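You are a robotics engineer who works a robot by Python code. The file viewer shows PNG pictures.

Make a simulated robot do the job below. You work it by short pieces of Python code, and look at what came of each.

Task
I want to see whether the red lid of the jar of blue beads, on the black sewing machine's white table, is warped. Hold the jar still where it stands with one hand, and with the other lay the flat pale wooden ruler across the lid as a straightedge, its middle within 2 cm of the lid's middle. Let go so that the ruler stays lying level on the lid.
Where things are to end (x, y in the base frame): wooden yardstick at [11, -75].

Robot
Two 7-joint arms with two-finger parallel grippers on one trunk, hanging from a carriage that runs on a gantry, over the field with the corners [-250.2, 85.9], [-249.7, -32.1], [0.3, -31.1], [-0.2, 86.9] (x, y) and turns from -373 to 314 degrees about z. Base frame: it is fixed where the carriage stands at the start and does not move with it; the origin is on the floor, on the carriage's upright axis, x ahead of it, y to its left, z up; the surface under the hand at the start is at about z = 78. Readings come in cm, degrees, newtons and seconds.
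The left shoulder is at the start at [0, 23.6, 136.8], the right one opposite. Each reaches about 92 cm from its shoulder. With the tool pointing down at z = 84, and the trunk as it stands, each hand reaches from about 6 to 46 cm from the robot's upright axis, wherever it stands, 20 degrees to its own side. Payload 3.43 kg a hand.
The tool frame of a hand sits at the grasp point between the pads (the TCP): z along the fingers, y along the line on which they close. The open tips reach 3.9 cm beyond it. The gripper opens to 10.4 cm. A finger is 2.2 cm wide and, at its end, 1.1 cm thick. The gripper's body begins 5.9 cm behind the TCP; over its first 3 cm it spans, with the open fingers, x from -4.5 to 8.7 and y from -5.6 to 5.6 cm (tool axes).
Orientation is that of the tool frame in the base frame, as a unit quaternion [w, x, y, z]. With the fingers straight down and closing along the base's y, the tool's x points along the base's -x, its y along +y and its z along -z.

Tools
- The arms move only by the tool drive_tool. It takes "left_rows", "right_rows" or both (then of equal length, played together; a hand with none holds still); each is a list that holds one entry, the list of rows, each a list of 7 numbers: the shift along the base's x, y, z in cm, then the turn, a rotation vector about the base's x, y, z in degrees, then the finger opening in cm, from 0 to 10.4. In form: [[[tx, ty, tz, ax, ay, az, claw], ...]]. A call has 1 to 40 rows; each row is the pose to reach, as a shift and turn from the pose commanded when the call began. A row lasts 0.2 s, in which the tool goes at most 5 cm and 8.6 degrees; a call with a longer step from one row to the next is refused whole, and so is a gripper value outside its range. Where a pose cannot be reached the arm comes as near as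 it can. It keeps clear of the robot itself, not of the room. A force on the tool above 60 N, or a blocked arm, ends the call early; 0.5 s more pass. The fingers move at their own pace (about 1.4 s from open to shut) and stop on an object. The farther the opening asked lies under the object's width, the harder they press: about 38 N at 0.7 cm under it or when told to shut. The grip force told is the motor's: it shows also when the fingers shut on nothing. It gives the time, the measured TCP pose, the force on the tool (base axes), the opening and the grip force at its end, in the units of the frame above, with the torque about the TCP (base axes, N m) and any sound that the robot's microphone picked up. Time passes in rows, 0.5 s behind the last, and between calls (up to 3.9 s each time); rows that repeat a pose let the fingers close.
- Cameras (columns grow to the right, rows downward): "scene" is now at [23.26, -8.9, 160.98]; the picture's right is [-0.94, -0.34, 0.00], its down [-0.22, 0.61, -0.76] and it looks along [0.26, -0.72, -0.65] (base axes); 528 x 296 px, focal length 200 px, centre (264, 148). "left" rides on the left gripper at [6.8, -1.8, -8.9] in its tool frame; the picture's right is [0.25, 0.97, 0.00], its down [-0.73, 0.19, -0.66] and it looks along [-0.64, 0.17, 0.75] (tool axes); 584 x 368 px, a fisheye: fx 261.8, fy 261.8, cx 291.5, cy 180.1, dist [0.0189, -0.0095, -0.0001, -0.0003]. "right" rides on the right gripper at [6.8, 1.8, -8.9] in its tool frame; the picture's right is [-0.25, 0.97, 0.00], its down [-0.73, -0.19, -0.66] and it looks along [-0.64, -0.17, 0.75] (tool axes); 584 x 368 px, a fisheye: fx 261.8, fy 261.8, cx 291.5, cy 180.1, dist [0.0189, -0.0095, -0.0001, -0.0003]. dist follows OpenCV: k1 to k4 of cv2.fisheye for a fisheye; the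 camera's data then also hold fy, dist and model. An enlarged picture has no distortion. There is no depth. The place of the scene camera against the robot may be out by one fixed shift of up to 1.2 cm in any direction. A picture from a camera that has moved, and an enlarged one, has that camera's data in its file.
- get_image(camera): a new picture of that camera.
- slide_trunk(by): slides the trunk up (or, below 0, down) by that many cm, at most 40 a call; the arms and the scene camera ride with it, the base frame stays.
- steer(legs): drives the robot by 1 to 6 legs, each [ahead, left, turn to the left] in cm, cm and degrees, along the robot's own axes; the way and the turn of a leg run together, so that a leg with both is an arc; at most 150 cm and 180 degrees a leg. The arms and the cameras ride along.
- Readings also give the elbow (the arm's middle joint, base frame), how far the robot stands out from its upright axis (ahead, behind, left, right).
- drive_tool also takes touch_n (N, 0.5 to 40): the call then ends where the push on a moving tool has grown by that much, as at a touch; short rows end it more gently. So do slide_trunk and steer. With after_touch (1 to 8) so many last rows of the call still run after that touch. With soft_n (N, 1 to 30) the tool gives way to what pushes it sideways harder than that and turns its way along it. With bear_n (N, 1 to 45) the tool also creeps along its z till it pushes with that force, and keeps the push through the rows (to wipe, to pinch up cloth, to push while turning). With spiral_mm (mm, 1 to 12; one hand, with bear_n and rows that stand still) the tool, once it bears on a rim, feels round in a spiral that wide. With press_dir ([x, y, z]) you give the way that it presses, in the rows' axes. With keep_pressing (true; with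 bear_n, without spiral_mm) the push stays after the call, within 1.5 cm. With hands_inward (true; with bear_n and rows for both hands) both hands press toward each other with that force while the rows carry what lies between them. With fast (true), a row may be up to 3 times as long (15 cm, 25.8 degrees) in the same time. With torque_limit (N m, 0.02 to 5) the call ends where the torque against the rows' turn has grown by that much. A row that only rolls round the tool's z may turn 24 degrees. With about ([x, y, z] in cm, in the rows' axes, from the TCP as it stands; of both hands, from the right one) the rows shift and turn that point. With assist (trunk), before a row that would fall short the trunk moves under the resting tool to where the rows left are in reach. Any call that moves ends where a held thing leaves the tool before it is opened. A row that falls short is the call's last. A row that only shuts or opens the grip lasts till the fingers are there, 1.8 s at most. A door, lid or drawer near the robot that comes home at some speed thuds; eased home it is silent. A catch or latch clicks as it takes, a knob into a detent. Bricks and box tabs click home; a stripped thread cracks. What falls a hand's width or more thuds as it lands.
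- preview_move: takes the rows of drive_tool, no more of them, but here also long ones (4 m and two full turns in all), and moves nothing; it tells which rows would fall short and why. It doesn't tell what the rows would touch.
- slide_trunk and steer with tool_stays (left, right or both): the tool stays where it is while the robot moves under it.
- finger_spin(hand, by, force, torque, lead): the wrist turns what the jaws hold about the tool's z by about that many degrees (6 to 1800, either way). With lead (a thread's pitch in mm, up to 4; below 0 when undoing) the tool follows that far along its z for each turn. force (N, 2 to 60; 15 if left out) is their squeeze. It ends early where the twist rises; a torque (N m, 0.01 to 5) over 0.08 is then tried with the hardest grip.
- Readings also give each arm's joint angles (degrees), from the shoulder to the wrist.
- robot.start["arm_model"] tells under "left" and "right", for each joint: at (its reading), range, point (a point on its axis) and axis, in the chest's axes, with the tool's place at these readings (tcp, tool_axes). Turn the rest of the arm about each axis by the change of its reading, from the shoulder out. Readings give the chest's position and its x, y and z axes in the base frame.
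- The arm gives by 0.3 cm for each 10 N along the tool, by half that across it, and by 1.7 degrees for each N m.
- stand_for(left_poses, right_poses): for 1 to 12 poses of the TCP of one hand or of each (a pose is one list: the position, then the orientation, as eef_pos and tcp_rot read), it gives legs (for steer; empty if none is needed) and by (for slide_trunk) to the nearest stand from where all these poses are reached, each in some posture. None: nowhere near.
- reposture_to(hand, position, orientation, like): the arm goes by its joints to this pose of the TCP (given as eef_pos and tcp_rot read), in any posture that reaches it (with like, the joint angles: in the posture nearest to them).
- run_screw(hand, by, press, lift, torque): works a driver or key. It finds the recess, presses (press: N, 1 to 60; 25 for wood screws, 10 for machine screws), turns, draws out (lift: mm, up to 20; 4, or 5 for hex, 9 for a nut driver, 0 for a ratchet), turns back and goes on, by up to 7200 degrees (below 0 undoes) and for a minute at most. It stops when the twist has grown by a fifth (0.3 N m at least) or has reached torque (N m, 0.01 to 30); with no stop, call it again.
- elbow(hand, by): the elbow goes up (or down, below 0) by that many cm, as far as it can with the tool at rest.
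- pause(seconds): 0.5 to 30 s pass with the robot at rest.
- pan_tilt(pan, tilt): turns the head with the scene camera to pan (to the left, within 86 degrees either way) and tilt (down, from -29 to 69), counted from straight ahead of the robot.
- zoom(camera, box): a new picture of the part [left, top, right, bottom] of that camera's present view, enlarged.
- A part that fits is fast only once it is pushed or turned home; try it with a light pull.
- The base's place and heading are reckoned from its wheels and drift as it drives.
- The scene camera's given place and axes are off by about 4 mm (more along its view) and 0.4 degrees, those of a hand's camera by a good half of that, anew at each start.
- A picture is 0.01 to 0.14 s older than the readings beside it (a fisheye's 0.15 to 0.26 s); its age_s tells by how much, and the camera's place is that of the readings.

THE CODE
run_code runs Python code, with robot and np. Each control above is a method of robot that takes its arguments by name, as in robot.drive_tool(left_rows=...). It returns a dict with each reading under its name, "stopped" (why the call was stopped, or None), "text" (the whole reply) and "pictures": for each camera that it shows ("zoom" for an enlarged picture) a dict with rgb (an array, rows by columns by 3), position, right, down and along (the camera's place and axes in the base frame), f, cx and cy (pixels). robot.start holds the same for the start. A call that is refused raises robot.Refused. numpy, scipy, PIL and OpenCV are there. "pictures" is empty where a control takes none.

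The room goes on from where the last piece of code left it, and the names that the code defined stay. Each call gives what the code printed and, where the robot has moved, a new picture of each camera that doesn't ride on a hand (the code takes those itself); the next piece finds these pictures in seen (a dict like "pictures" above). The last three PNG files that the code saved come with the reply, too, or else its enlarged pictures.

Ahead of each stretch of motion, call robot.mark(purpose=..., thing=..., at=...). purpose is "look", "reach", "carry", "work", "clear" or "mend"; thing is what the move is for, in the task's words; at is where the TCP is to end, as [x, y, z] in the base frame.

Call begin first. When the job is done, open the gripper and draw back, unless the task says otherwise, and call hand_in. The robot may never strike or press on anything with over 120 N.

Request:
begin()

```text
The code runs in /workdir/runs/start0.
time_s: 0.0
left_eef_pos: [47.19, -6.01, 110.25]
left_tcp_rot: [0.0, 0.0, 1.0, 0.001]
left_force: [0.1, -0.1, 0.3]
left_torque: [0.0, 0.01, -0.01]
left_width: 10.41
left_grasp_force: 0.0
left_joint angles: [-32.0, 16.5, 46.8, 54.8, 105.8, 163.9, 137.8]
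left_elbow: [17.63, 12.6, 117.21]
right_eef_pos: [12.88, -62.8, 100.44]
right_tcp_rot: [0.0, -0.001, 1.0, 0.0]
right_force: [-0.5, 0.6, 0.6]
right_torque: [0.0, -0.01, 0.0]
right_width: 10.42
right_grasp_force: 0.0
right_joint angles: [71.6, -26.9, 61.4, 77.7, 120.7, 146.9, 49.1]
right_elbow: [1.63, -28.39, 111.33]
trunk travel left (down, up): [-38.1, 25.9]
robot x, y, heading: [0.2, -0.6, 0.0]
stands out: [53.6, 9.8, 33.4, 69.3]
chest position: [0.05, 0.02, 136.79]
chest axes: [[1.0, 0.0, 0.0], [0.0, 1.0, 0.0], [0.0, 0.0, 1.0]]
head pan, tilt: [-69.9, 40.4]
at 0 s; pictures: scene
```

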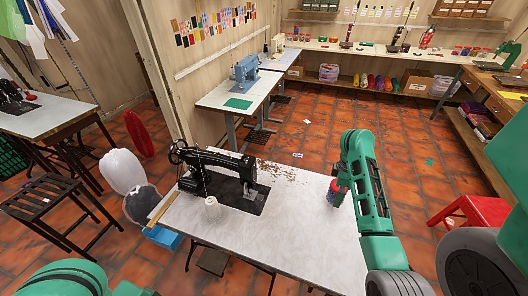

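```python
from PIL import Image
import json
def save(p,name):
    Image.fromarray(np.asarray(p['rgb']).astype(np.uint8)).save(name)
print(robot.start.keys())
print(robot.start['arm_model'])
s=robot.start['pictures']['scene']
print({k:v for k,v in s.items() if k!='rgb'})
z=robot.zoom(camera='scene',box=[120,110,400,296]); save(z['pictures']['zoom'],'a.png')
print({k:v for k,v in z['pictures']['zoom'].items() if k!='rgb'}, z['pictures']['zoom']['rgb'].shape)
l=robot.get_image(camera='left'); r=robot.get_image(camera='right')
save(l['pictures']['left'],'l.png'); save(r['pictures']['right'],'r.png')
print({k:v for k,v in r['pictures']['right'].items() if k!='rgb'})
```

```text
dict_keys(['stopped', 'text', 'time_s', 'left_eef_pos', 'left_tcp_rot', 'left_force', 'left_torque', 'left_width', 'left_grasp_force', 'left_joint angles', 'left_elbow', 'right_eef_pos', 'right_tcp_rot', 'right_force', 'right_torque', 'right_width', 'right_grasp_force', 'right_joint angles', 'right_elbow', 'trunk travel left (down, up)', 'robot x, y, heading', 'stands out', 'chest position', 'chest axes', 'head pan, tilt', 'pictures', 'arm_model'])
{'left': {'at': [-31.97, 16.46, 46.78, 54.8, 105.82, 163.86, 137.79], 'range': [[-107.0, 107.0], [-66.0, 124.0], [-26.0, 95.0], [2.0, 147.0], [-164.0, 164.0], [-164.0, 164.0], [-172.0, 172.0]], 'point': [[0.0, 23.59, 10.28], [0.0, 23.59, 0.0], [3.89, 21.16, -15.51], [17.57, 12.63, -19.44], [28.09, 6.06, -17.08], [47.26, -5.91, -5.04], [47.26, -5.91, -12.04]], 'axis': [[0.0, 0.0, 1.0], [-0.5295, -0.8483, 0.0], [-0.5295, -0.8483, 0.0], [-0.5295, -0.8483, 0.0], [-0.7487, 0.4673, -0.4701], [-0.5817, 0.6414, 0.5002], [0.0, 0.0, 1.0]], 'slides': [False, False, False, False, False, False, False], 'tcp': [47.26, -5.91, -26.49], 'tool_axes': [[-1.0, 0.0001, 0.0], [0.0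, 1.0, 0.0], [0.0, 0.0, -1.0]]}, 'right': {'at': [71.62, -26.9, 61.39, 77.7, 120.75, 146.86, 49.13], 'range': [[-107.0, 107.0], [-66.0, 124.0], [-26.0, 95.0], [2.0, 147.0], [-164.0, 164.0], [-164.0, 164.0], [-172.0, 172.0]], 'point': [[0.0, -23.59, 10.28], [0.0, -23.59, 0.0], [-2.31, -16.65, -14.42], [1.56, -28.27, -25.62], [5.52, -40.21, -24.54], [13.0, -62.71, -14.87], [13.0, -62.71, -21.87]], 'axis': [[0.0, 0.0, -1.0], [-0.949, -0.3153, 0.0], [-0.949, -0.3153, 0.0], [-0.949, -0.3153, 0.0], [0.292, -0.8787, 0.3777], [0.6548, -0.5666, -0.5002], [0.0, 0.0, -1.0]], 'slides': [False, False, False, False, False, False, False], 'tcp': [13.0, -62.71, -36.32], 'tool_axes': [[-1.0, 0.0, 0.0], [0.0, 1.0, 0.0], [0.0, 0.0, -1.0]]}}
{'position': array([ 23.26,  -8.9 , 160.98]), 'right': array([-0.9389, -0.3442,  0.    ]), 'down': array([-0.223 ,  0.6084, -0.7617]), 'along': array([ 0.2621, -0.7151, -0.648 ]), 'f': 199.9, 'cx': 264.0, 'cy': 148.0, 'age_s': 0.092}
{'position': array([ 23.26,  -8.9 , 160.98]), 'right': array([-0.9389, -0.3442,  0.    ]), 'down': array([-0.223 ,  0.6084, -0.7617]), 'along': array([ 0.2621, -0.7151, -0.648 ]), 'f': 318.2, 'cx': 270.4, 'cy': 60.5, 'age_s': 0.092} (296, 528, 3)
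{'position': array([  6.23, -60.96, 109.34]), 'right': array([0.2525, 0.9676, 0.0014]), 'down': array([ 0.729 , -0.1912,  0.6572]), 'along': array([ 0.6362, -0.165 , -0.7537]), 'f': 261.8, 'cx': 291.5, 'cy': 180.1, 'fy': 261.8, 'dist': array([ 0.0189, -0.0095, -0.0001, -0.0003]), 'model': 'fisheye', 'age_s': 0.232}
at 0 s; pictures: a.png, l.png, r.png
```

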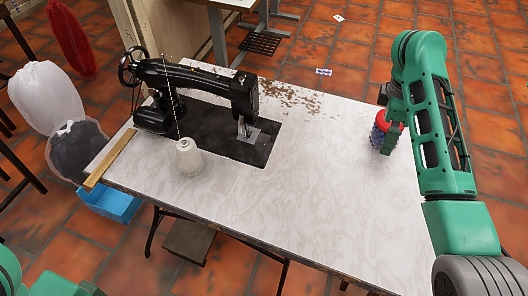

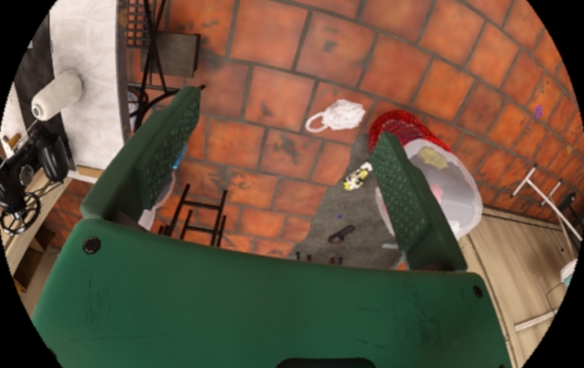

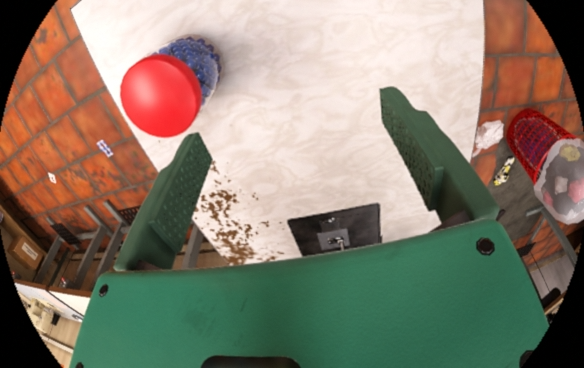

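```python
import cv2
def ray(p,u,v):
    if p.get('model')=='fisheye':
        K=np.array([[p['f'],0,p['cx']],[0,p['fy'],p['cy']],[0,0,1.]])
        xy=cv2.fisheye.undistortPoints(np.array([[[u,v]]],float),K,np.array(p['dist'],float).reshape(4,1))[0,0]
    else:
        xy=[(u-p['cx'])/p['f'],(v-p['cy'])/p.get('fy',p['f'])]
    d=xy[0]*np.array(p['right'])+xy[1]*np.array(p['down'])+np.array(p['along'])
    return np.array(p['position'],float),d/np.linalg.norm(d)
def atz(p,u,v,z):
    o,d=ray(p,u,v); return o+d*(z-o[2])/d[2]
def proj(p,P):
    q=np.array(P,float)-np.array(p['position'])
    c=np.array([q@p['right'],q@p['down'],q@p['along']])
    if p.get('model')=='fisheye':
        r=np.hypot(c[0],c[1]); th=np.arctan2(r,c[2]); k=p['dist']
        td=th*(1+k[0]*th**2+k[1]*th**4+k[2]*th**6+k[3]*th**8)
        return np.array([p['cx']+p['f']*td*c[0]/r,p['cy']+p['fy']*td*c[1]/r])
    return np.array([p['cx']+p['f']*c[0]/c[2],p['cy']+p.get('fy',p['f'])*c[1]/c[2]])
def tri(*obs):
    A=np.zeros((3,3));b=np.zeros(3);R=[]
    for p,u,v in obs:
        o,d=ray(p,u,v);M=np.eye(3)-np.outer(d,d);A+=M;b+=M@o;R.append((M,o))
    X=np.linalg.solve(A,b);return X,[np.linalg.norm(M@(X-o)) for M,o in R]
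def zoom(cam,box,name,sc=2):
    z=robot.zoom(camera=cam,box=box)['pictures']['zoom']
    im=Image.fromarray(z['rgb'].astype(np.uint8)); im=im.resize((im.width*sc,im.height*sc),Image.BICUBIC); im.save(name)
    z=dict(z); z['f']*=sc; z['cx']=(z['cx']+.5)*sc-.5; z['cy']=(z['cy']+.5)*sc-.5
    if 'fy' in z: z['fy']*=sc
    z['rgb']=np.array(im)
    return z
np.set_printoptions(precision=2,suppress=True)
R0=r['pictures']['right'];L0=l['pictures']['left']
zr=zoom('scene',[120,182,210,232],'zr.png')
zj=zoom('scene',[295,165,385,215],'zj.png')
zjr=zoom('right',[95,20,275,145],'zjr.png')
for z in (zr,zj,zjr): print({k:v for k,v in z.items() if k!='rgb'},z['rgb'].shape)
```

```text
{'position': array([ 23.26,  -8.9 , 160.98]), 'right': array([-0.94, -0.34,  0.  ]), 'down': array([-0.22,  0.61, -0.76]), 'along': array([ 0.26, -0.72, -0.65]), 'f': 2346.0, 'cx': 1690.1, 'cy': -395.7, 'age_s': 0.092} (592, 1056, 3)
{'position': array([ 23.26,  -8.9 , 160.98]), 'right': array([-0.94, -0.34,  0.  ]), 'down': array([-0.22,  0.61, -0.76]), 'along': array([ 0.26, -0.72, -0.65]), 'f': 2346.0, 'cx': -363.3, 'cy': -196.3, 'age_s': 0.092} (592, 1056, 3)
{'position': array([  6.23, -60.96, 109.34]), 'right': array([0.25, 0.97, 0.  ]), 'down': array([ 0.73, -0.19,  0.66]), 'along': array([ 0.64, -0.17, -0.75]), 'f': 1120.2, 'cx': 1239.3, 'cy': 1164.3, 'age_s': 0.232} (1168, 1168, 3)
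at 0 s; pictures: zr.png, zj.png, zjr.png
```

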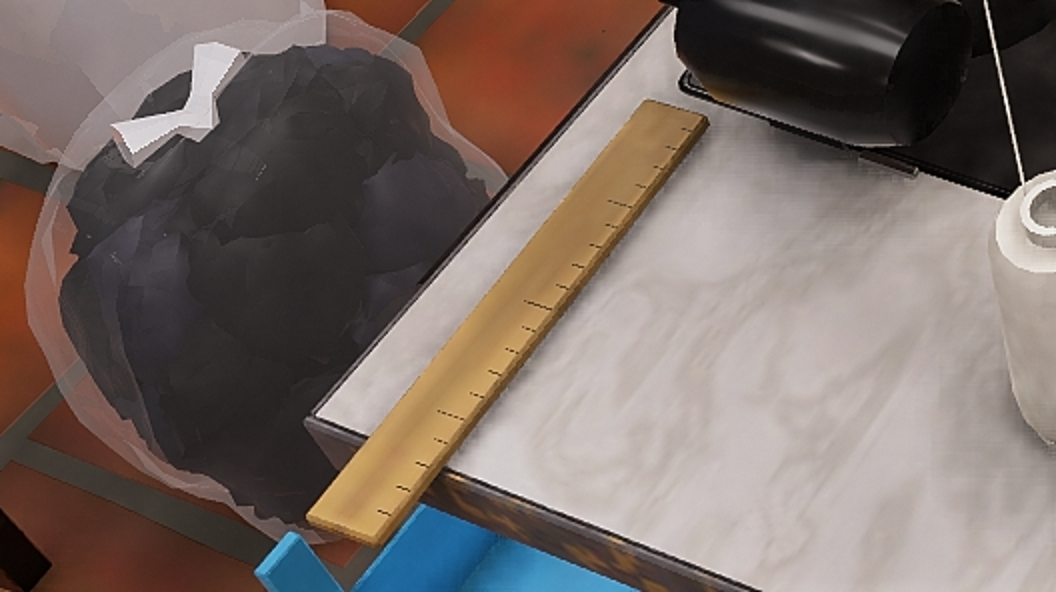

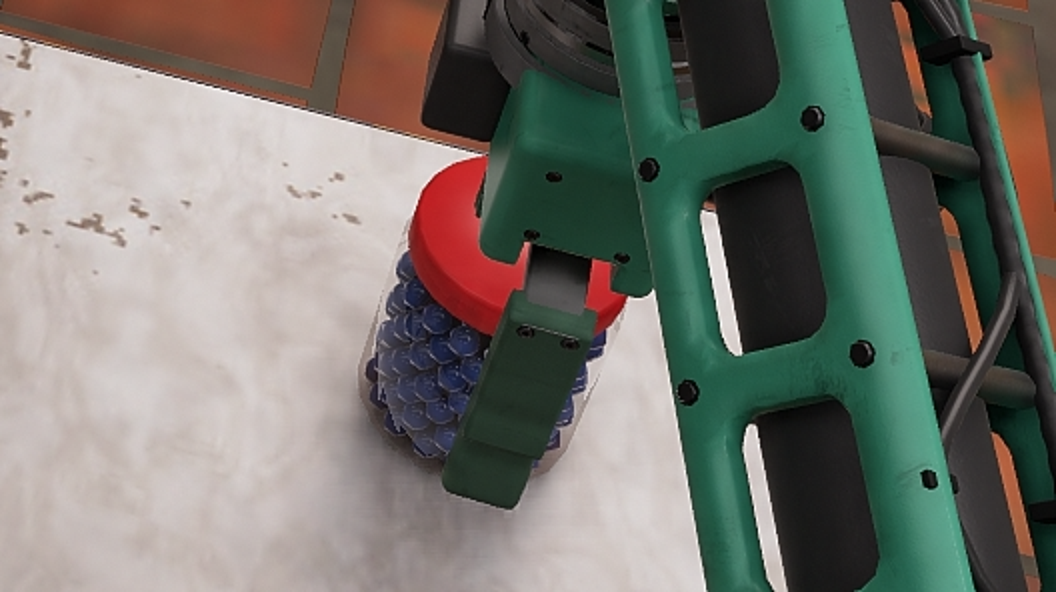

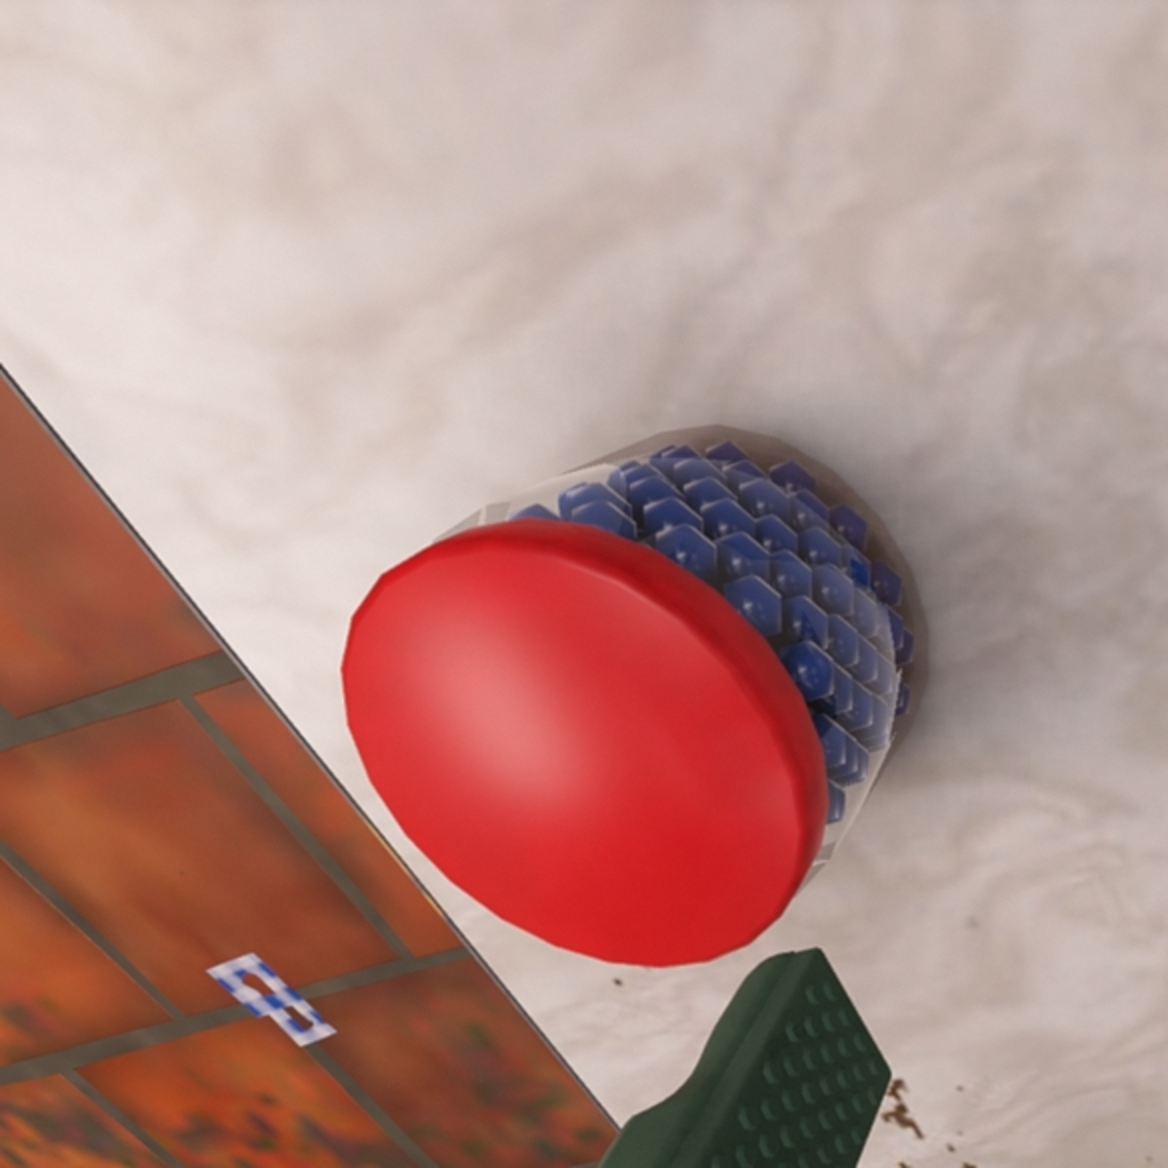

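```python
S0=robot.start['pictures']['scene']
for z in (78,78.6):
    print(z,[atz(zr,u,v,z) for u,v in [(645,99),(707,116),(376,537),(307,514)]])
print('table',[atz(zr,u,v,78) for u,v in [(312,417),(672,8),(750,590),(450,470)]])
print('table S0',[atz(S0,u,v,78) for u,v in [(150,218),(208,146),(351,181),(365,295)]])
print('machine',[atz(zr,u,v,78) for u,v in [(682,90),(915,175),(1010,195),(1050,445)]])
# lid
lidR=[(343,665),(352,618),(383,575),(350,725),(375,795),(425,860),(490,912),(555,947),(640,965),(720,958),(780,917)]
lidS=[(485,156),(450,166),(425,187),(415,210)]
from scipy.optimize import least_squares
def circ(P):
    P=np.array(P)[:,:2]; f=lambda q: np.linalg.norm(P-q[:2],axis=1)-q[2]
    r=least_squares(f,[*P.mean(0),4]); return r.x,np.abs(r.fun).max()
for z in (86,87,88,89,90,91,92,93):
    c,e=circ([atz(zjr,u,v,z) for u,v in lidR])
    print(z,c,e,[np.linalg.norm(atz(zj,u,v,z)[:2]-c[:2])-c[2] for u,v in lidS])
baseR=[(570,470),(650,437),(722,426),(790,442),(860,488),(905,550),(928,620),(925,690)]
print(circ([atz(zjr,u,v,78) for u,v in baseR]))
print(robot.start['text'])
```

```text
78 [array([ 88.25, -53.38,  78.  ]), array([ 85.12, -53.56,  78.  ]), array([ 84.29, -33.37,  78.  ]), array([ 87.4, -33.2,  78. ])]
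78.6 [array([ 87.78, -53.06,  78.6 ]), array([ 84.67, -53.24,  78.6 ]), array([ 83.85, -33.2 ,  78.6 ]), array([ 86.93, -33.02,  78.6 ])]
table [array([ 90.27, -36.4 ,  78.  ]), array([ 90.49, -58.01,  78.  ]), array([ 69.95, -36.46,  78.  ]), array([ 83.65, -36.47,  78.  ])]
table S0 [array([ 88.53, -36.64,  78.  ]), array([ 91.59, -89.86,  78.  ]), array([  3.6 , -90.89,  78.  ]), array([ -2.58, -39.23,  78.  ])]
machine [array([ 87.05, -54.34,  78.  ]), array([ 74.85, -54.05,  78.  ]), array([ 70.5 , -54.56,  78.  ]), array([ 62.76, -45.23,  78.  ])]
86 [ 11.92 -76.8    4.58] 0.06142274353810251 [np.float64(1.1151433062870382), np.float64(0.3523711966759704), np.float64(-0.535280471807515), np.float64(-1.2460917980980923)]
87 [ 11.68 -76.13   4.39] 0.05879109212204092 [np.float64(1.054647344632949), np.float64(0.43243969368148516), np.float64(-0.2859095205368174), np.float64(-0.8466402881905135)]
88 [ 11.44 -75.45   4.19] 0.05615944074234136 [np.float64(1.0282392106873806), np.float64(0.556505773339838), np.float64(0.011061110651858996), np.float64(-0.4077768247099507)]
89 [ 11.19 -74.77   3.99] 0.05352778934284741 [np.float64(1.040445893725682), np.float64(0.726590203986051), np.float64(0.3523243261765501), np.float64(0.06343431965340773)]
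90 [ 10.95 -74.09   3.8 ] 0.05089613794026038 [np.float64(1.0956286957413974), np.float64(0.9434566867342644), np.float64(0.7336301521635304), np.float64(0.5608749693419481)]
91 [ 10.7  -73.41   3.6 ] 0.04826448659667193 [np.float64(1.197581372007658), np.float64(1.2065048492627648), np.float64(1.1503026519173982), np.float64(1.0794842558627389)]
92 [ 10.46 -72.73   3.4 ] 0.0456328351824431 [np.float64(1.3490899931968339), np.float64(1.5138546796880328), np.float64(1.5976692318064099), np.float64(1.6151857284436795)]
93 [ 10.22 -72.05   3.21] 0.04300118380434359 [np.float64(1.551554070058808), np.float64(1.8625961419034578), np.float64(2.0713523302748698), np.float64(2.1647409551010304)]
(array([ 11.47, -75.51,   4.68]), np.float64(0.24136944360490897))
time_s: 0.0
left_eef_pos: [47.19, -6.01, 110.25]
left_tcp_rot: [0.0, 0.0, 1.0, 0.001]
left_force: [0.1, -0.1, 0.3]
left_torque: [0.0, 0.01, -0.01]
left_width: 10.41
left_grasp_force: 0.0
left_joint angles: [-32.0, 16.5, 46.8, 54.8, 105.8, 163.9, 137.8]
left_elbow: [17.63, 12.6, 117.21]
right_eef_pos: [12.88, -62.8, 100.44]
right_tcp_rot: [0.0, -0.001, 1.0, 0.0]
right_force: [-0.5, 0.6, 0.6]
right_torque: [0.0, -0.01, 0.0]
right_width: 10.42
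right_grasp_force: 0.0
right_joint angles: [71.6, -26.9, 61.4, 77.7, 120.7, 146.9, 49.1]
right_elbow: [1.63, -28.39, 111.33]
trunk travel left (down, up): [-38.1, 25.9]
robot x, y, heading: [0.2, -0.6, 0.0]
stands out: [53.6, 9.8, 33.4, 69.3]
chest position: [0.05, 0.02, 136.79]
chest axes: [[1.0, 0.0, 0.0], [0.0, 1.0, 0.0], [0.0, 0.0, 1.0]]
head pan, tilt: [-69.9, 40.4]
at 0 s; pictures: none, as the robot has not moved
```

```python
from scipy.spatial.transform import Rotation as Rot, Slerp
def q2R(q): return Rot.from_quat([q[1],q[2],q[3],q[0]])
def R2q(R):
    q=R.as_quat(); return [q[3],q[0],q[1],q[2]]
def down(yaw): return Rot.from_euler('z',yaw,degrees=True)*q2R([0,0,1,0])
def side(az,tilt,up=1):
    a,t=np.radians([az,tilt]); z=np.array([np.cos(a)*np.cos(t),np.sin(a)*np.cos(t),-np.sin(t)])
    x=np.array([np.cos(a)*np.sin(t),np.sin(a)*np.sin(t),np.cos(t)])*up
    return Rot.from_matrix(np.c_[x,np.cross(z,x),z])
def pose(p,R): return [float(v) for v in list(p)+R2q(R)]
Lp=[pose([85.8,-43.2,82],down(-87.6)),pose([85.8,-43.2,92],down(-87.6))]
print(robot.stand_for(left_poses=Lp)['text'])
for az in (-90,-60,-30,0):
  for yaw in (-90,-135):
    o=robot.stand_for(left_poses=Lp+[pose([11.3,-75,93],down(yaw))],right_poses=[pose([11.3,-75,83.5],side(az,15))]*3)
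    print(az,yaw,o['text'])
zm=zoom('scene',[150,115,290,235],'zm.png')
zl=zoom('left',[0,20,170,260],'zl.png',1)
zs=zoom('scene',[340,100,528,296],'zs.png')
```

```text
legs: [[-0.28, -30.75, 0.0], [0.0, 0.0, -90.0]]
by: -30.0
-90 -90 legs: [[0.25, -23.0, 0.0], [0.0, 0.0, -90.0]]
by: -20.0
-90 -135 legs: [[0.25, -23.0, 0.0], [0.0, 0.0, -90.0]]
by: -20.0
-60 -90 legs: [[-0.28, -30.75, 0.0], [0.0, 0.0, -90.0]]
by: -20.0
-60 -135 legs: [[-0.28, -30.75, 0.0], [0.0, 0.0, -90.0]]
by: -20.0
-30 -90 legs: [[-0.28, -30.75, 0.0], [0.0, 0.0, -90.0]]
by: -20.0
-30 -135 legs: [[-0.28, -30.75, 0.0], [0.0, 0.0, -90.0]]
by: -20.0
0 -90 legs: None
by: None
0 -135 legs: None
by: None
at 0 s; pictures: scene, zm.png, zl.png, zs.png
```

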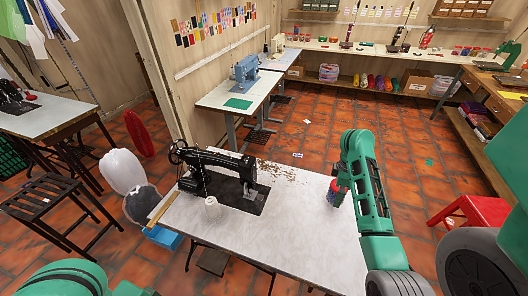

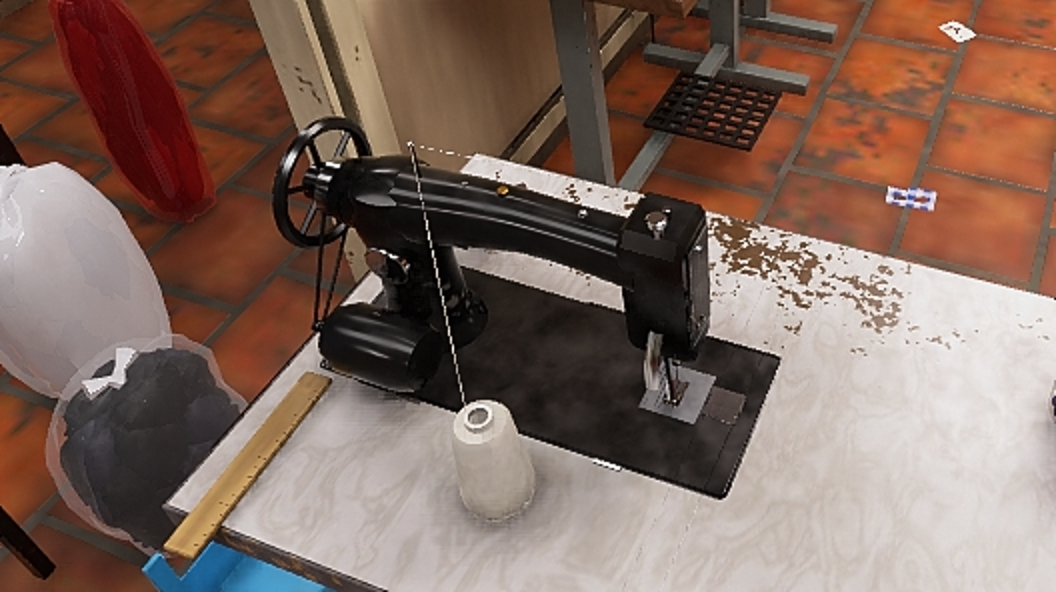

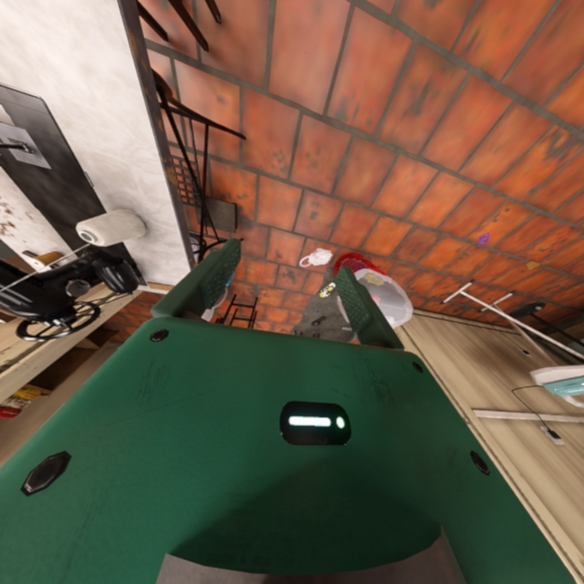

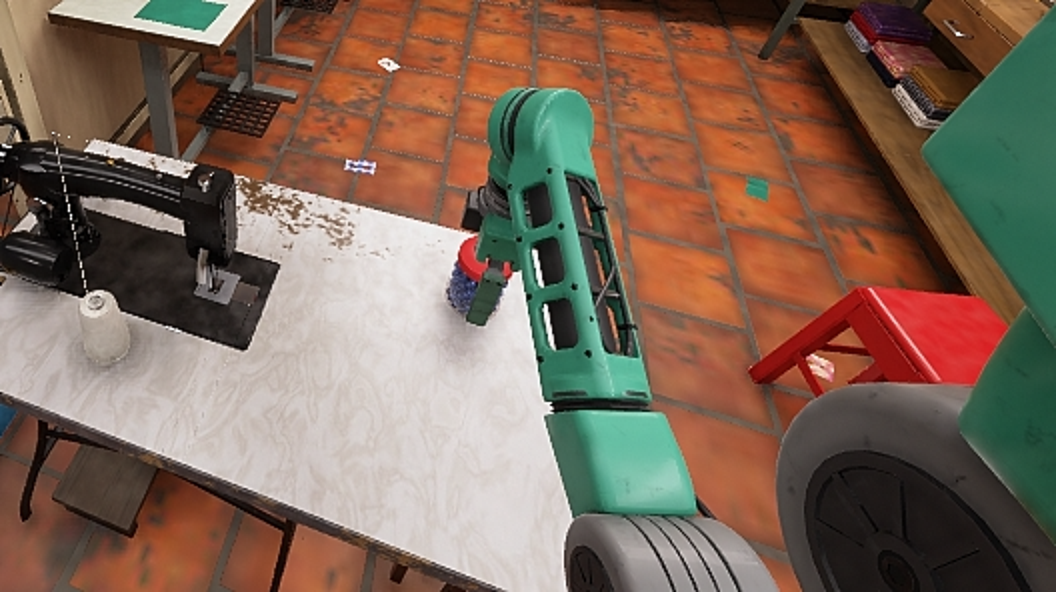

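```python
print('stool foot',atz(zs,757,378,0),'top',[atz(zs,865,288,z) for z in (45,60,75)])
print('bench foot',atz(zs,765,55,0),atz(zs,1020,300,15))
print('table edge',atz(zs,522,280,78),atz(zs,560,540,78),atz(zj,715,210,78),atz(zj,735,330,78))
print('cone top',tri((zm,478,415),(zl,87,236)))
print('wheel',tri((zm,320,180),(zl,58,322)))
print('plate corner',tri((zm,724,497),(zl,42,98)), tri((zm,724,497),(R0,379,203)),tri((zm,781,357),(R0,288,220)))
print('head',[atz(zm,657,215,z) for z in (98,100,102)],atz(zm,675,400,78.5))
AM=robot.start['arm_model']
def fk(h,q):
    m=AM[h];R=np.eye(3);t=np.zeros(3);pts=[]
    for i in range(7):
        p=np.array(m['point'][i]);a=np.array(m['axis'][i]);a=a/np.linalg.norm(a)
        pts.append(R@p+t)
        Ri=Rot.from_rotvec(a*np.radians(q[i]-m['at'][i])).as_matrix()
        t=R@(p-Ri@p)+t;R=R@Ri
    return R@np.array(m['tcp'])+t,R@np.array(m['tool_axes']).T,np.array(pts)
def ik(h,P,R,chest,hd,q0,w=0.002):
    C=Rot.from_euler('z',hd,degrees=True);Pc=C.inv().apply(np.array(P)-chest);Rc=(C.inv()*R).as_matrix()
    rg=np.array(AM[h]['range']);q0=np.clip(q0,rg[:,0]+.1,rg[:,1]-.1)
    def f(q):
        p,Rm,_=fk(h,q);return np.r_[p-Pc,Rot.from_matrix(Rm@Rc.T).as_rotvec()*30,w*(q-q0)]
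    r=least_squares(f,q0,bounds=(rg[:,0],rg[:,1]),x_scale=30,max_nfev=60)
    return r.x,np.linalg.norm(r.fun[:6]),C.apply(fk(h,r.x)[2])+chest
for hd,y0,zc in [(-90,-28,117),(-90,-28,122),(-80,-28,117),(-75,-30,117),(-90,-23,117),(-70,-30,117)]:
    ch=np.array([0,y0,zc]);print(hd,y0,zc)
    for nm,h,P,R in [('ruler','left',[85.8,-43.2,82],down(-87.6)),('lid','left',[11.3,-75,93],down(-135)),('jar-45','right',[11.3,-75,83.5],side(-45,15)),('jar-60','right',[11.3,-75,83.5],side(-60,15))]:
        q,e,pts=ik(h,P,R,ch,hd,np.array(AM[h]['at']));print('  ',nm,q.round(),round(e,2),pts[3].round(),pts[5].round())
```

```text
stool foot [ -78.97 -139.68    0.  ] top [array([ -79.36, -137.37,   45.  ]), array([ -66.09, -120.75,   60.  ]), array([ -52.82, -104.14,   75.  ])]
bench foot [-124.76 -338.95    0.  ] [-146.08 -180.9    15.  ]
table edge [  3.34 -82.93  78.  ] [ -2.19 -44.34  78.  ] [  1.12 -90.61  78.  ] [  0.21 -83.86  78.  ]
cone top (array([ 62.73, -49.27,  88.06]), [np.float64(0.3016478111896843), np.float64(0.30164781118970696)])
wheel (array([ 88.59, -63.92,  95.67]), [np.float64(0.19389247289951758), np.float64(0.19389247289947456)])
plate corner (array([ 42.4 , -55.84,  75.97]), [np.float64(0.3090197262900776), np.float64(0.309019726290096)]) (array([ 41.9 , -54.3 ,  78.41]), [np.float64(0.36822300632004984), np.float64(0.36822300632005844)]) (array([ 42.12, -71.27,  78.36]), [np.float64(0.5204388422976225), np.float64(0.520438842297655)])
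head [array([ 53.9 , -68.62,  98.  ]), array([ 52.92, -66.72, 100.  ]), array([ 51.95, -64.83, 102.  ])] [ 50.63 -62.96  78.5 ]
-90 -28 117
   ruler [ 76.  38.  27.  35. 137. 124.  63.] 0.0 [ 49. -34. 101.] [ 86. -43. 103.]
   lid [-15. -11.  86.  42. 109. 161.  78.] 0.0 [ 20. -41. 101.] [ 11. -75. 114.]
   jar-45 [ 12. -11.  87.   5. 164. 164. 172.] 45.47 [-26. -41. 101.] [-34. -77.  92.]
   jar-60 [107. -66. -26. 108. 164. 149. 130.] 27.57 [  6. -37. 107.] [ -0. -35.  70.]
-90 -28 122
   ruler [ 76.  40.  21.  33. 142. 115.  68.] 0.0 [ 49. -34. 105.] [ 86. -43. 103.]
   lid [-15. -10.  70.  56. 112. 157.  82.] 0.0 [ 20. -41. 101.] [ 11. -75. 114.]
   jar-45 [107. -66. -26. 108. 164. 139. 136.] 26.5 [  6. -37. 112.] [ -1. -35.  75.]
   jar-60 [107. -66. -26. 109. 164. 146. 133.] 26.25 [  6. -37. 112.] [ -1. -35.  75.]
-80 -28 117
   ruler [ 63.  45.  21.  32. 139. 120.  68.] 0.0 [ 50. -32. 102.] [ 86. -43. 103.]
   lid [-23.   2.  75.  40. 111. 159.  79.] 0.0 [ 19. -41. 101.] [ 11. -75. 114.]
   jar-45 [107. -66. -26. 119. 164. 154. 135.] 28.68 [  8. -36. 107.] [ -6. -34.  72.]
   jar-60 [107. -66. -26. 119. 164. 161. 131.] 28.66 [  8. -36. 107.] [ -6. -34.  72.]
-75 -30 117
   ruler [ 58.  47.  19.  31. 139. 119.  69.] 0.0 [ 50. -32. 103.] [ 86. -43. 103.]
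   lid [-28.   2.  76.  39. 111. 159.  78.] 0.0 [ 19. -41. 101.] [ 11. -75. 114.]
   jar-45 [107. -66. -26. 126. 164. 158. 137.] 26.84 [  8. -37. 107.] [-10. -37.  74.]
   jar-60 [107. -66. -26. 125. 164. 164. 134.] 27.24 [  8. -37. 107.] [ -9. -37.  74.]
-90 -23 117
   ruler [ 72.  44.  21.  32. 139. 121.  69.] 0.0 [ 50. -32. 102.] [ 86. -43. 103.]
   lid [-13.   5.  72.  39. 111. 158.  79.] 0.0 [ 19. -41. 101.] [ 11. -75. 114.]
   jar-45 [  6.  21.  52.   9. 164. 164. 172.] 45.89 [-26. -45. 101.] [-30. -82.  92.]
   jar-60 [107. -66. -26. 106. 164. 150. 128.] 31.66 [  6. -32. 107.] [  1. -31.  70.]
-70 -30 117
   ruler [ 52.  53.  14.  28. 141. 116.  72.] 0.0 [ 50. -31. 104.] [ 86. -43. 103.]
   lid [-32.   8.  70.  39. 112. 157.  78.] 0.0 [ 18. -40. 101.] [ 11. -75. 114.]
   jar-45 [107. -66. -26. 132. 164. 163. 140.] 26.44 [  9. -36. 107.] [-13. -38.  76.]
   jar-60 [107. -66. -26. 132. 164. 164. 140.] 27.45 [  9. -36. 107.] [-12. -38.  76.]
at 0 s; pictures: none, as the robot has not moved
```

```python
rng=np.random.default_rng(0)
def iks(h,P,R,ch,hd,n=6):
    out=[]
    for s in (1,-1):
      for q5 in (-120,0,120):
        for q7 in (-110,0,110):
            q,e,pts=ik(h,P,R,ch,hd,np.array([20,-10,50,50,q5,s*60,q7.real if hasattr(q7,'real') else q7],float))
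            if e<0.1 and not any(np.abs(q[4:]-o[0][4:]).max()<40 for o in out): out.append((q,pts))
    return out
for hd,y0,zc in [(-80,-28,120)]:
    ch=np.array([0,y0,zc])
    for az in (-90,-70,-55,-40,-20):
      for tilt in (10,25):
        print(az,tilt)
        for q,pts in iks('right',[11.3,-75,83.5],side(az,tilt),ch,hd): print('    ',q.round(),pts[3].round(),pts[5].round())
```

```text
-90 10
     [-48. -28.  56.  58. -62. -68. -74.] [-20. -34.  93.] [ 11. -54.  87.]
     [-48. -36.  83.  32.  76.  66.  79.] [-19. -35.  99.] [ 11. -54.  87.]
-90 25
     [-46. -35.  75.  49. -42. -69. -86.] [-20. -34.  97.] [ 11. -56.  93.]
     [-46. -38.  84.  40.  99.  68.  59.] [-20. -35.  99.] [ 11. -56.  93.]
-70 10
     [-40. -42.  64.  63. -70. -35. -88.] [-24. -31.  94.] [  4. -55.  87.]
     [-40. -54.  95.  34.  75.  34.  95.] [-23. -32. 101.] [  4. -55.  87.]
-70 25
     [-39. -54.  95.  42. 117.  38.  51.] [-23. -32. 101.] [  5. -57.  93.]
     [ -39.  -41.   66.   68.  -32.  -45. -119.] [-24. -32.  95.] [  5. -57.  93.]
-55 10
     [-31. -53.  79.  54. -86.  -7. -90.] [-25. -30.  97.] [ -1. -58.  87.]
     [ -31.  -59.   94.   40. -127.   -9.  -48.] [-24. -31. 101.] [ -1. -58.  87.]
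     [-31. -59.  95.  39.  47.   9. 130.] [-24. -31. 101.] [ -1. -58.  87.]
     [ -31.  -41.   54.   75.  -38.  -11. -136.] [-25. -30.  93.] [ -1. -58.  87.]
     [-31. -52.  77.  56.  97.   7.  81.] [-25. -30.  97.] [ -1. -58.  87.]
     [-31. -27.  27.  93. 150.  16.  23.] [-26. -29.  89.] [ -1. -58.  87.]
-55 25
     [ -31.  -49.   74.   65.   -5.  -30. -159.] [-25. -31.  96.] [  0. -59.  93.]
     [-31. -37.  51.  82. 160.  37.   2.] [-25. -30.  92.] [  0. -59.  93.]
-40 10
     [ -22.  -44.   61.   67. -113.   21.  -80.] [-25. -30.  94.] [ -5. -61.  87.]
     [-22. -27.  29.  90.  62. -25. 130.] [-25. -29.  90.] [ -5. -61.  87.]
     [-22. -57.  95.  37. 110. -21.  77.] [-24. -31. 101.] [ -5. -61.  87.]
-40 25
     [ -23.  -44.   66.   70. -159.   37.  -43.] [-24. -31.  95.] [ -4. -63.  93.]
     [-23. -44.  66.  70.  40. -37. 156.] [-24. -31.  95.] [ -4. -63.  93.]
-20 10
     [ -12.  -32.   54.   65. -116.   56.  -99.] [-23. -33.  93.] [ -9. -68.  87.]
     [-12. -25.  39.  77.  91. -57. 115.] [-23. -33.  91.] [ -9. -68.  87.]
-20 25
     [ -14.  -34.   62.   65. -142.   62.  -81.] [-22. -34.  94.] [ -7. -68.  93.]
     [-14. -34.  61.  66.  71. -62. 133.] [-22. -34.  94.] [ -7. -68.  93.]
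at 0 s; pictures: none, as the robot has not moved
```

```python
def arc(p,hd,leg,s):
    th=np.radians(leg[2]*s); 
    V=np.array([[np.sin(th),-(1-np.cos(th))],[1-np.cos(th),np.sin(th)]])/th if abs(th)>1e-9 else np.eye(2)
    d=V@(np.array(leg[:2])*s);h=np.radians(hd)
    return p+np.array([[np.cos(h),-np.sin(h)],[np.sin(h),np.cos(h)]])@d,hd+leg[2]*s
legs=[[-0.1,-16.2,-36],[15.3,-5.2,-36]]
p=np.zeros(2);hd=0;ql=np.array(AM['left']['at']);qr=np.array(AM['right']['at']);ok=True
for lg in legs:
    for s in (.25,.5,.75,1):
        pp,hh=arc(p,hd,lg,s);ch=np.r_[pp,136.8]
        ql,e1,_=ik('left',[47.2,-6,110.25],down(0),ch,hh,ql);qr,e2,_=ik('right',[12.9,-62.8,100.4],down(0),ch,hh,qr)
        print(pp,hh,ql.round(),round(e1,2),qr.round(),round(e2,2)); ok&=e1<.1 and e2<.1
    p,hd=pp,hh
if ok:
    robot.mark(purpose='reach',thing='wooden ruler',at=[85.6,-39.5,82])
    st=robot.steer(legs=legs,tool_stays='both');print(st['text'])
```

```text
[-0.34 -4.03] -9.0 [-21.  -2.  68.  53. 106. 164. 136.] 0.0 [ 55. -31.  61.  83. 120. 148.  55.] 0.0
[-1.31 -7.96] -18.0 [ -8. -18.  81.  56. 106. 164. 132.] 0.0 [ 38. -31.  59.  85. 119. 149.  63.] 0.0
[ -2.88 -11.69] -27.0 [  6. -31.  88.  61. 106. 164. 127.] 0.0 [ 22. -27.  57.  83. 118. 150.  70.] 0.0
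[ -5.02 -15.12] -36 [ 21. -40.  92.  66. 106. 163. 121.] 0.0 [  6. -20.  55.  79. 119. 149.  77.] 0.0
[ -2.96 -18.59] -45.0 [ 38. -59.  94.  82. 107. 163. 114.] 0.0 [ -5. -20.  54.  79. 118. 150.  78.] 0.0
[ -1.46 -22.34] -54.0 [ 59. -66.  88.  96. 106. 164. 101.] 0.44 [-16. -20.  54.  79. 118. 150.  80.] 0.0
[ -0.57 -26.28] -63.0 [ 83. -66.  83. 102. 106. 164.  86.] 0.96 [-26. -19.  53.  79. 118. 150.  82.] 0.0
[ -0.31 -30.31] -72 [106. -66.  91.  94. 106. 164.  72.] 0.15 [-37. -17.  53.  78. 118. 150.  83.] 0.0
at 0 s; pictures: none, as the robot has not moved
```

```python
st=robot.start
cmd={h:(np.array(st[h+'_eef_pos'],float),q2R(st[h+'_tcp_rot'])) for h in ('left','right')}
def rows_from(h,path):
    P0,Rr=cmd[h]
    return [[float(v) for v in np.r_[np.array(P)-P0,np.degrees((R*Rr.inv()).as_rotvec()),g]] for P,R,g in path]
def line(h,P,R,g0,g1,n):
    P0,Rr=cmd[h];sl=Slerp([0,1],Rot.concatenate([Rr,R]));out=[]
    for i in range(1,n+1):
        t=i/n;s=0.35*t+0.65*(3*t*t-2*t**3);s=min(s,1);out.append((P0+(np.array(P)-P0)*s,sl(s),g0+(g1-g0)*t))
    return out
def go(left=None,right=None,preview=False,**kw):
    global st
    a={}
    if left is not None:a['left_rows']=[rows_from('left',left)]
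    if right is not None:a['right_rows']=[rows_from('right',right)]
    if preview: return robot.preview_move(**a)['text']
    st=robot.drive_tool(**a,**kw)
    for h,pth in (('left',left),('right',right)):
        if pth is not None:
            cmd[h]=(np.array(pth[-1][0],float),pth[-1][1]) if not st['stopped'] else (np.array(st[h+'_eef_pos'],float),q2R(st[h+'_tcp_rot']))
    return st['text']
T=[53,-14.5,105]
p=np.zeros(2);hd=0;ql=np.array(AM['left']['at']);ok=True
for lg in legs:
    for s in (0,.25,.5,.75,1):
        pp,hh=arc(p,hd,lg,s);ql,e1,_=ik('left',T,down(-25),np.r_[pp,136.8],hh,ql);print(ql.round(),round(e1,2));ok&=e1<.1
pl=line('left',T,down(-25),10.4,10.4,5)
pv=robot.preview_move(left_rows=[rows_from('left',pl)]);print(ok,pv)
```

```text
[-36.  45.  20.  38. 134. 129. 145.] 0.0
[-25.  27.  33.  49. 126. 140. 135.] 0.0
[-14.  12.  45.  56. 120. 148. 126.] 0.0
[ -1.   0.  54.  61. 116. 153. 118.] 0.0
[ 13.  -9.  60.  65. 113. 156. 111.] 0.0
[-36.  44.  22.  35. 134. 128. 145.] 0.0
[-29.  20.  40.  50. 124. 142. 138.] 0.0
[-23.  -1.  55.  60. 116. 153. 132.] 0.0
[-15. -22.  66.  72. 110. 159. 128.] 0.0
[ -6. -41.  71.  88. 108. 161. 125.] 0.0
True {'stopped': None, 'text': 'every row is in reach', 'every row is in reach': '', 'pictures': {}}
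at 0 s; pictures: scene
```

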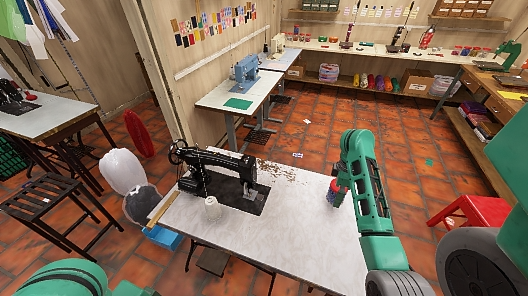

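```python
p=np.zeros(2);hd=0;ql=np.array(AM['left']['at']);ok=True
for lg in legs:
    for s in (0,.25,.5,.75,1):
        pp,hh=arc(p,hd,lg,s);ql,e1,_=ik('left',T,down(-25),np.r_[pp,136.8],hh,ql);print(ql.round(),round(e1,2));ok&=e1<.1
    p,hd=pp,hh
if ok:
    robot.mark(purpose='reach',thing='wooden ruler',at=[85.6,-39.5,82])
    print(go(left=pl))
    if not st['stopped']:
        st=robot.steer(legs=legs,tool_stays='both');print(st['text'])
```

```text
[-36.  45.  20.  38. 134. 129. 145.] 0.0
[-25.  27.  33.  49. 126. 140. 135.] 0.0
[-14.  12.  45.  56. 120. 148. 126.] 0.0
[ -1.   0.  54.  61. 116. 153. 118.] 0.0
[ 13.  -9.  60.  65. 113. 156. 111.] 0.0
[ 13.  -9.  60.  65. 113. 156. 111.] 0.0
[ 27. -28.  70.  75. 111. 159. 103.] 0.0
[ 44. -43.  73.  86. 111. 159.  95.] 0.0
[ 65. -52.  75.  93. 113. 156.  86.] 0.0
[ 87. -55.  77.  93. 115. 154.  75.] 0.0
time_s: 1.6
left_eef_pos: [53.17, -14.52, 104.94]
left_tcp_rot: [-0.002, 0.216, 0.976, -0.003]
left_force: [0.3, -0.2, -0.8]
left_torque: [0.04, 0.0, 0.02]
left_width: 10.41
left_grasp_force: 0.0
left_joint angles: [-35.5, 46.0, 18.0, 38.7, 134.0, 129.0, 144.3]
left_elbow: [22.49, 7.38, 121.73]
right_eef_pos: [12.85, -62.79, 100.43]
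right_tcp_rot: [0.0, -0.001, 1.0, 0.0]
right_force: [-0.1, -0.6, -1.1]
right_torque: [0.0, -0.02, 0.01]
right_width: 10.42
right_grasp_force: 0.0
right_joint angles: [71.6, -26.9, 61.5, 77.7, 120.7, 146.9, 49.1]
right_elbow: [1.63, -28.39, 111.33]
left joints allow a turn about the tool's z of: [320.0, -30.0]
trunk travel left (down, up): [-38.1, 25.9]
robot x, y, heading: [0.2, -0.6, 0.0]
stands out: [58.5, 10.1, 33.5, 69.3]
chest position: [0.03, 0.02, 136.74]
chest axes: [[1.0, 0.0, -0.0002], [0.0, 1.0, 0.0], [0.0002, 0.0, 1.0]]
head pan, tilt: [-69.9, 40.4]
time_s: 12.3
left_eef_pos: [53.16, -14.34, 104.98]
left_tcp_rot: [0.0, 0.219, 0.976, -0.002]
left_force: [0.4, -0.3, -0.5]
left_torque: [-0.03, 0.01, -0.01]
left_width: 10.41
left_grasp_force: 0.1
left_joint angles: [87.5, -49.0, 69.2, 96.8, 109.5, 160.1, 68.4]
left_elbow: [19.22, -23.89, 112.52]
right_eef_pos: [12.79, -62.55, 100.39]
right_tcp_rot: [0.001, 0.003, 1.0, -0.002]
right_force: [1.0, 0.1, 0.0]
right_torque: [-0.02, 0.0, 0.01]
right_width: 10.42
right_grasp_force: 0.0
right_joint angles: [-36.9, -15.3, 47.6, 81.8, 117.3, 151.0, 82.7]
right_elbow: [-16.31, -41.93, 109.93]
trunk travel left (down, up): [-38.5, 25.5]
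robot x, y, heading: [-0.14, -30.18, -72.1]
stands out: [41.5, 12.3, 61.7, 34.6]
chest position: [-0.34, -30.29, 137.08]
chest axes: [[0.311, -0.9504, 0.0001], [0.9504, 0.311, 0.0002], [-0.0002, 0.0, 1.0]]
head pan, tilt: [-69.9, 40.4]
at 12 s; pictures: scene
```

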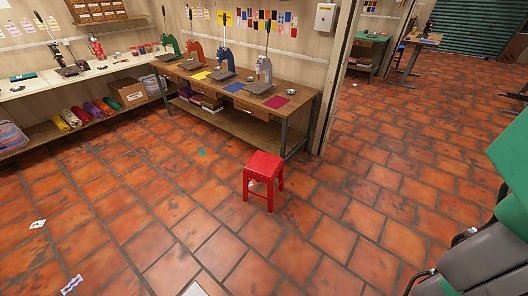

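```python
S=seen['scene'];print({k:v for k,v in S.items() if k!='rgb'})
for h in ('left','right'): cmd[h]=(np.array(st[h+'_eef_pos'],float),q2R(st[h+'_tcp_rot']))
def fake(pos,az,t):
    a,t=np.radians([az,t]);al=np.array([np.cos(a)*np.cos(t),np.sin(a)*np.cos(t),-np.sin(t)]);ri=np.array([np.sin(a),-np.cos(a),0])
    return dict(position=pos,along=al,right=ri,down=np.cross(al,ri),f=200,cx=264,cy=148)
for pan,t in [(30,60),(40,60),(30,69),(45,69),(55,65)]:
    c=fake(np.array([12,-52,143]),-72+pan,t);print(pan,t,proj(c,[86,-33,78]),proj(c,[1,-78,89]),proj(c,[21,-72,89]))
zjr2=zoom('right',[95,20,275,145],'zjr.png')
L1=robot.get_image(camera='left')['pictures']['left'];save(L1,'l.png')
```

```text
{'position': array([ -1.54, -55.18, 161.37]), 'right': array([-0.62,  0.79, -0.  ]), 'down': array([ 0.51,  0.4 , -0.76]), 'along': array([-0.6 , -0.47, -0.65]), 'f': 199.9, 'cx': 264.0, 'cy': 148.0, 'age_s': 0.091}
30 60 [ 99.63 137.37] [367.87 222.01] [295.13 181.87]
40 60 [130.09 116.23] [377.81 242.5 ] [307.63 188.13]
30 69 [ 96.17 105.34] [363.34 187.99] [294.69 150.13]
45 69 [139.59  73.61] [374.15 216.38] [312.58 159.99]
55 65 [171.93  74.84] [381.72 254.76] [323.93 183.32]
at 12 s; pictures: zjr.png, l.png
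```

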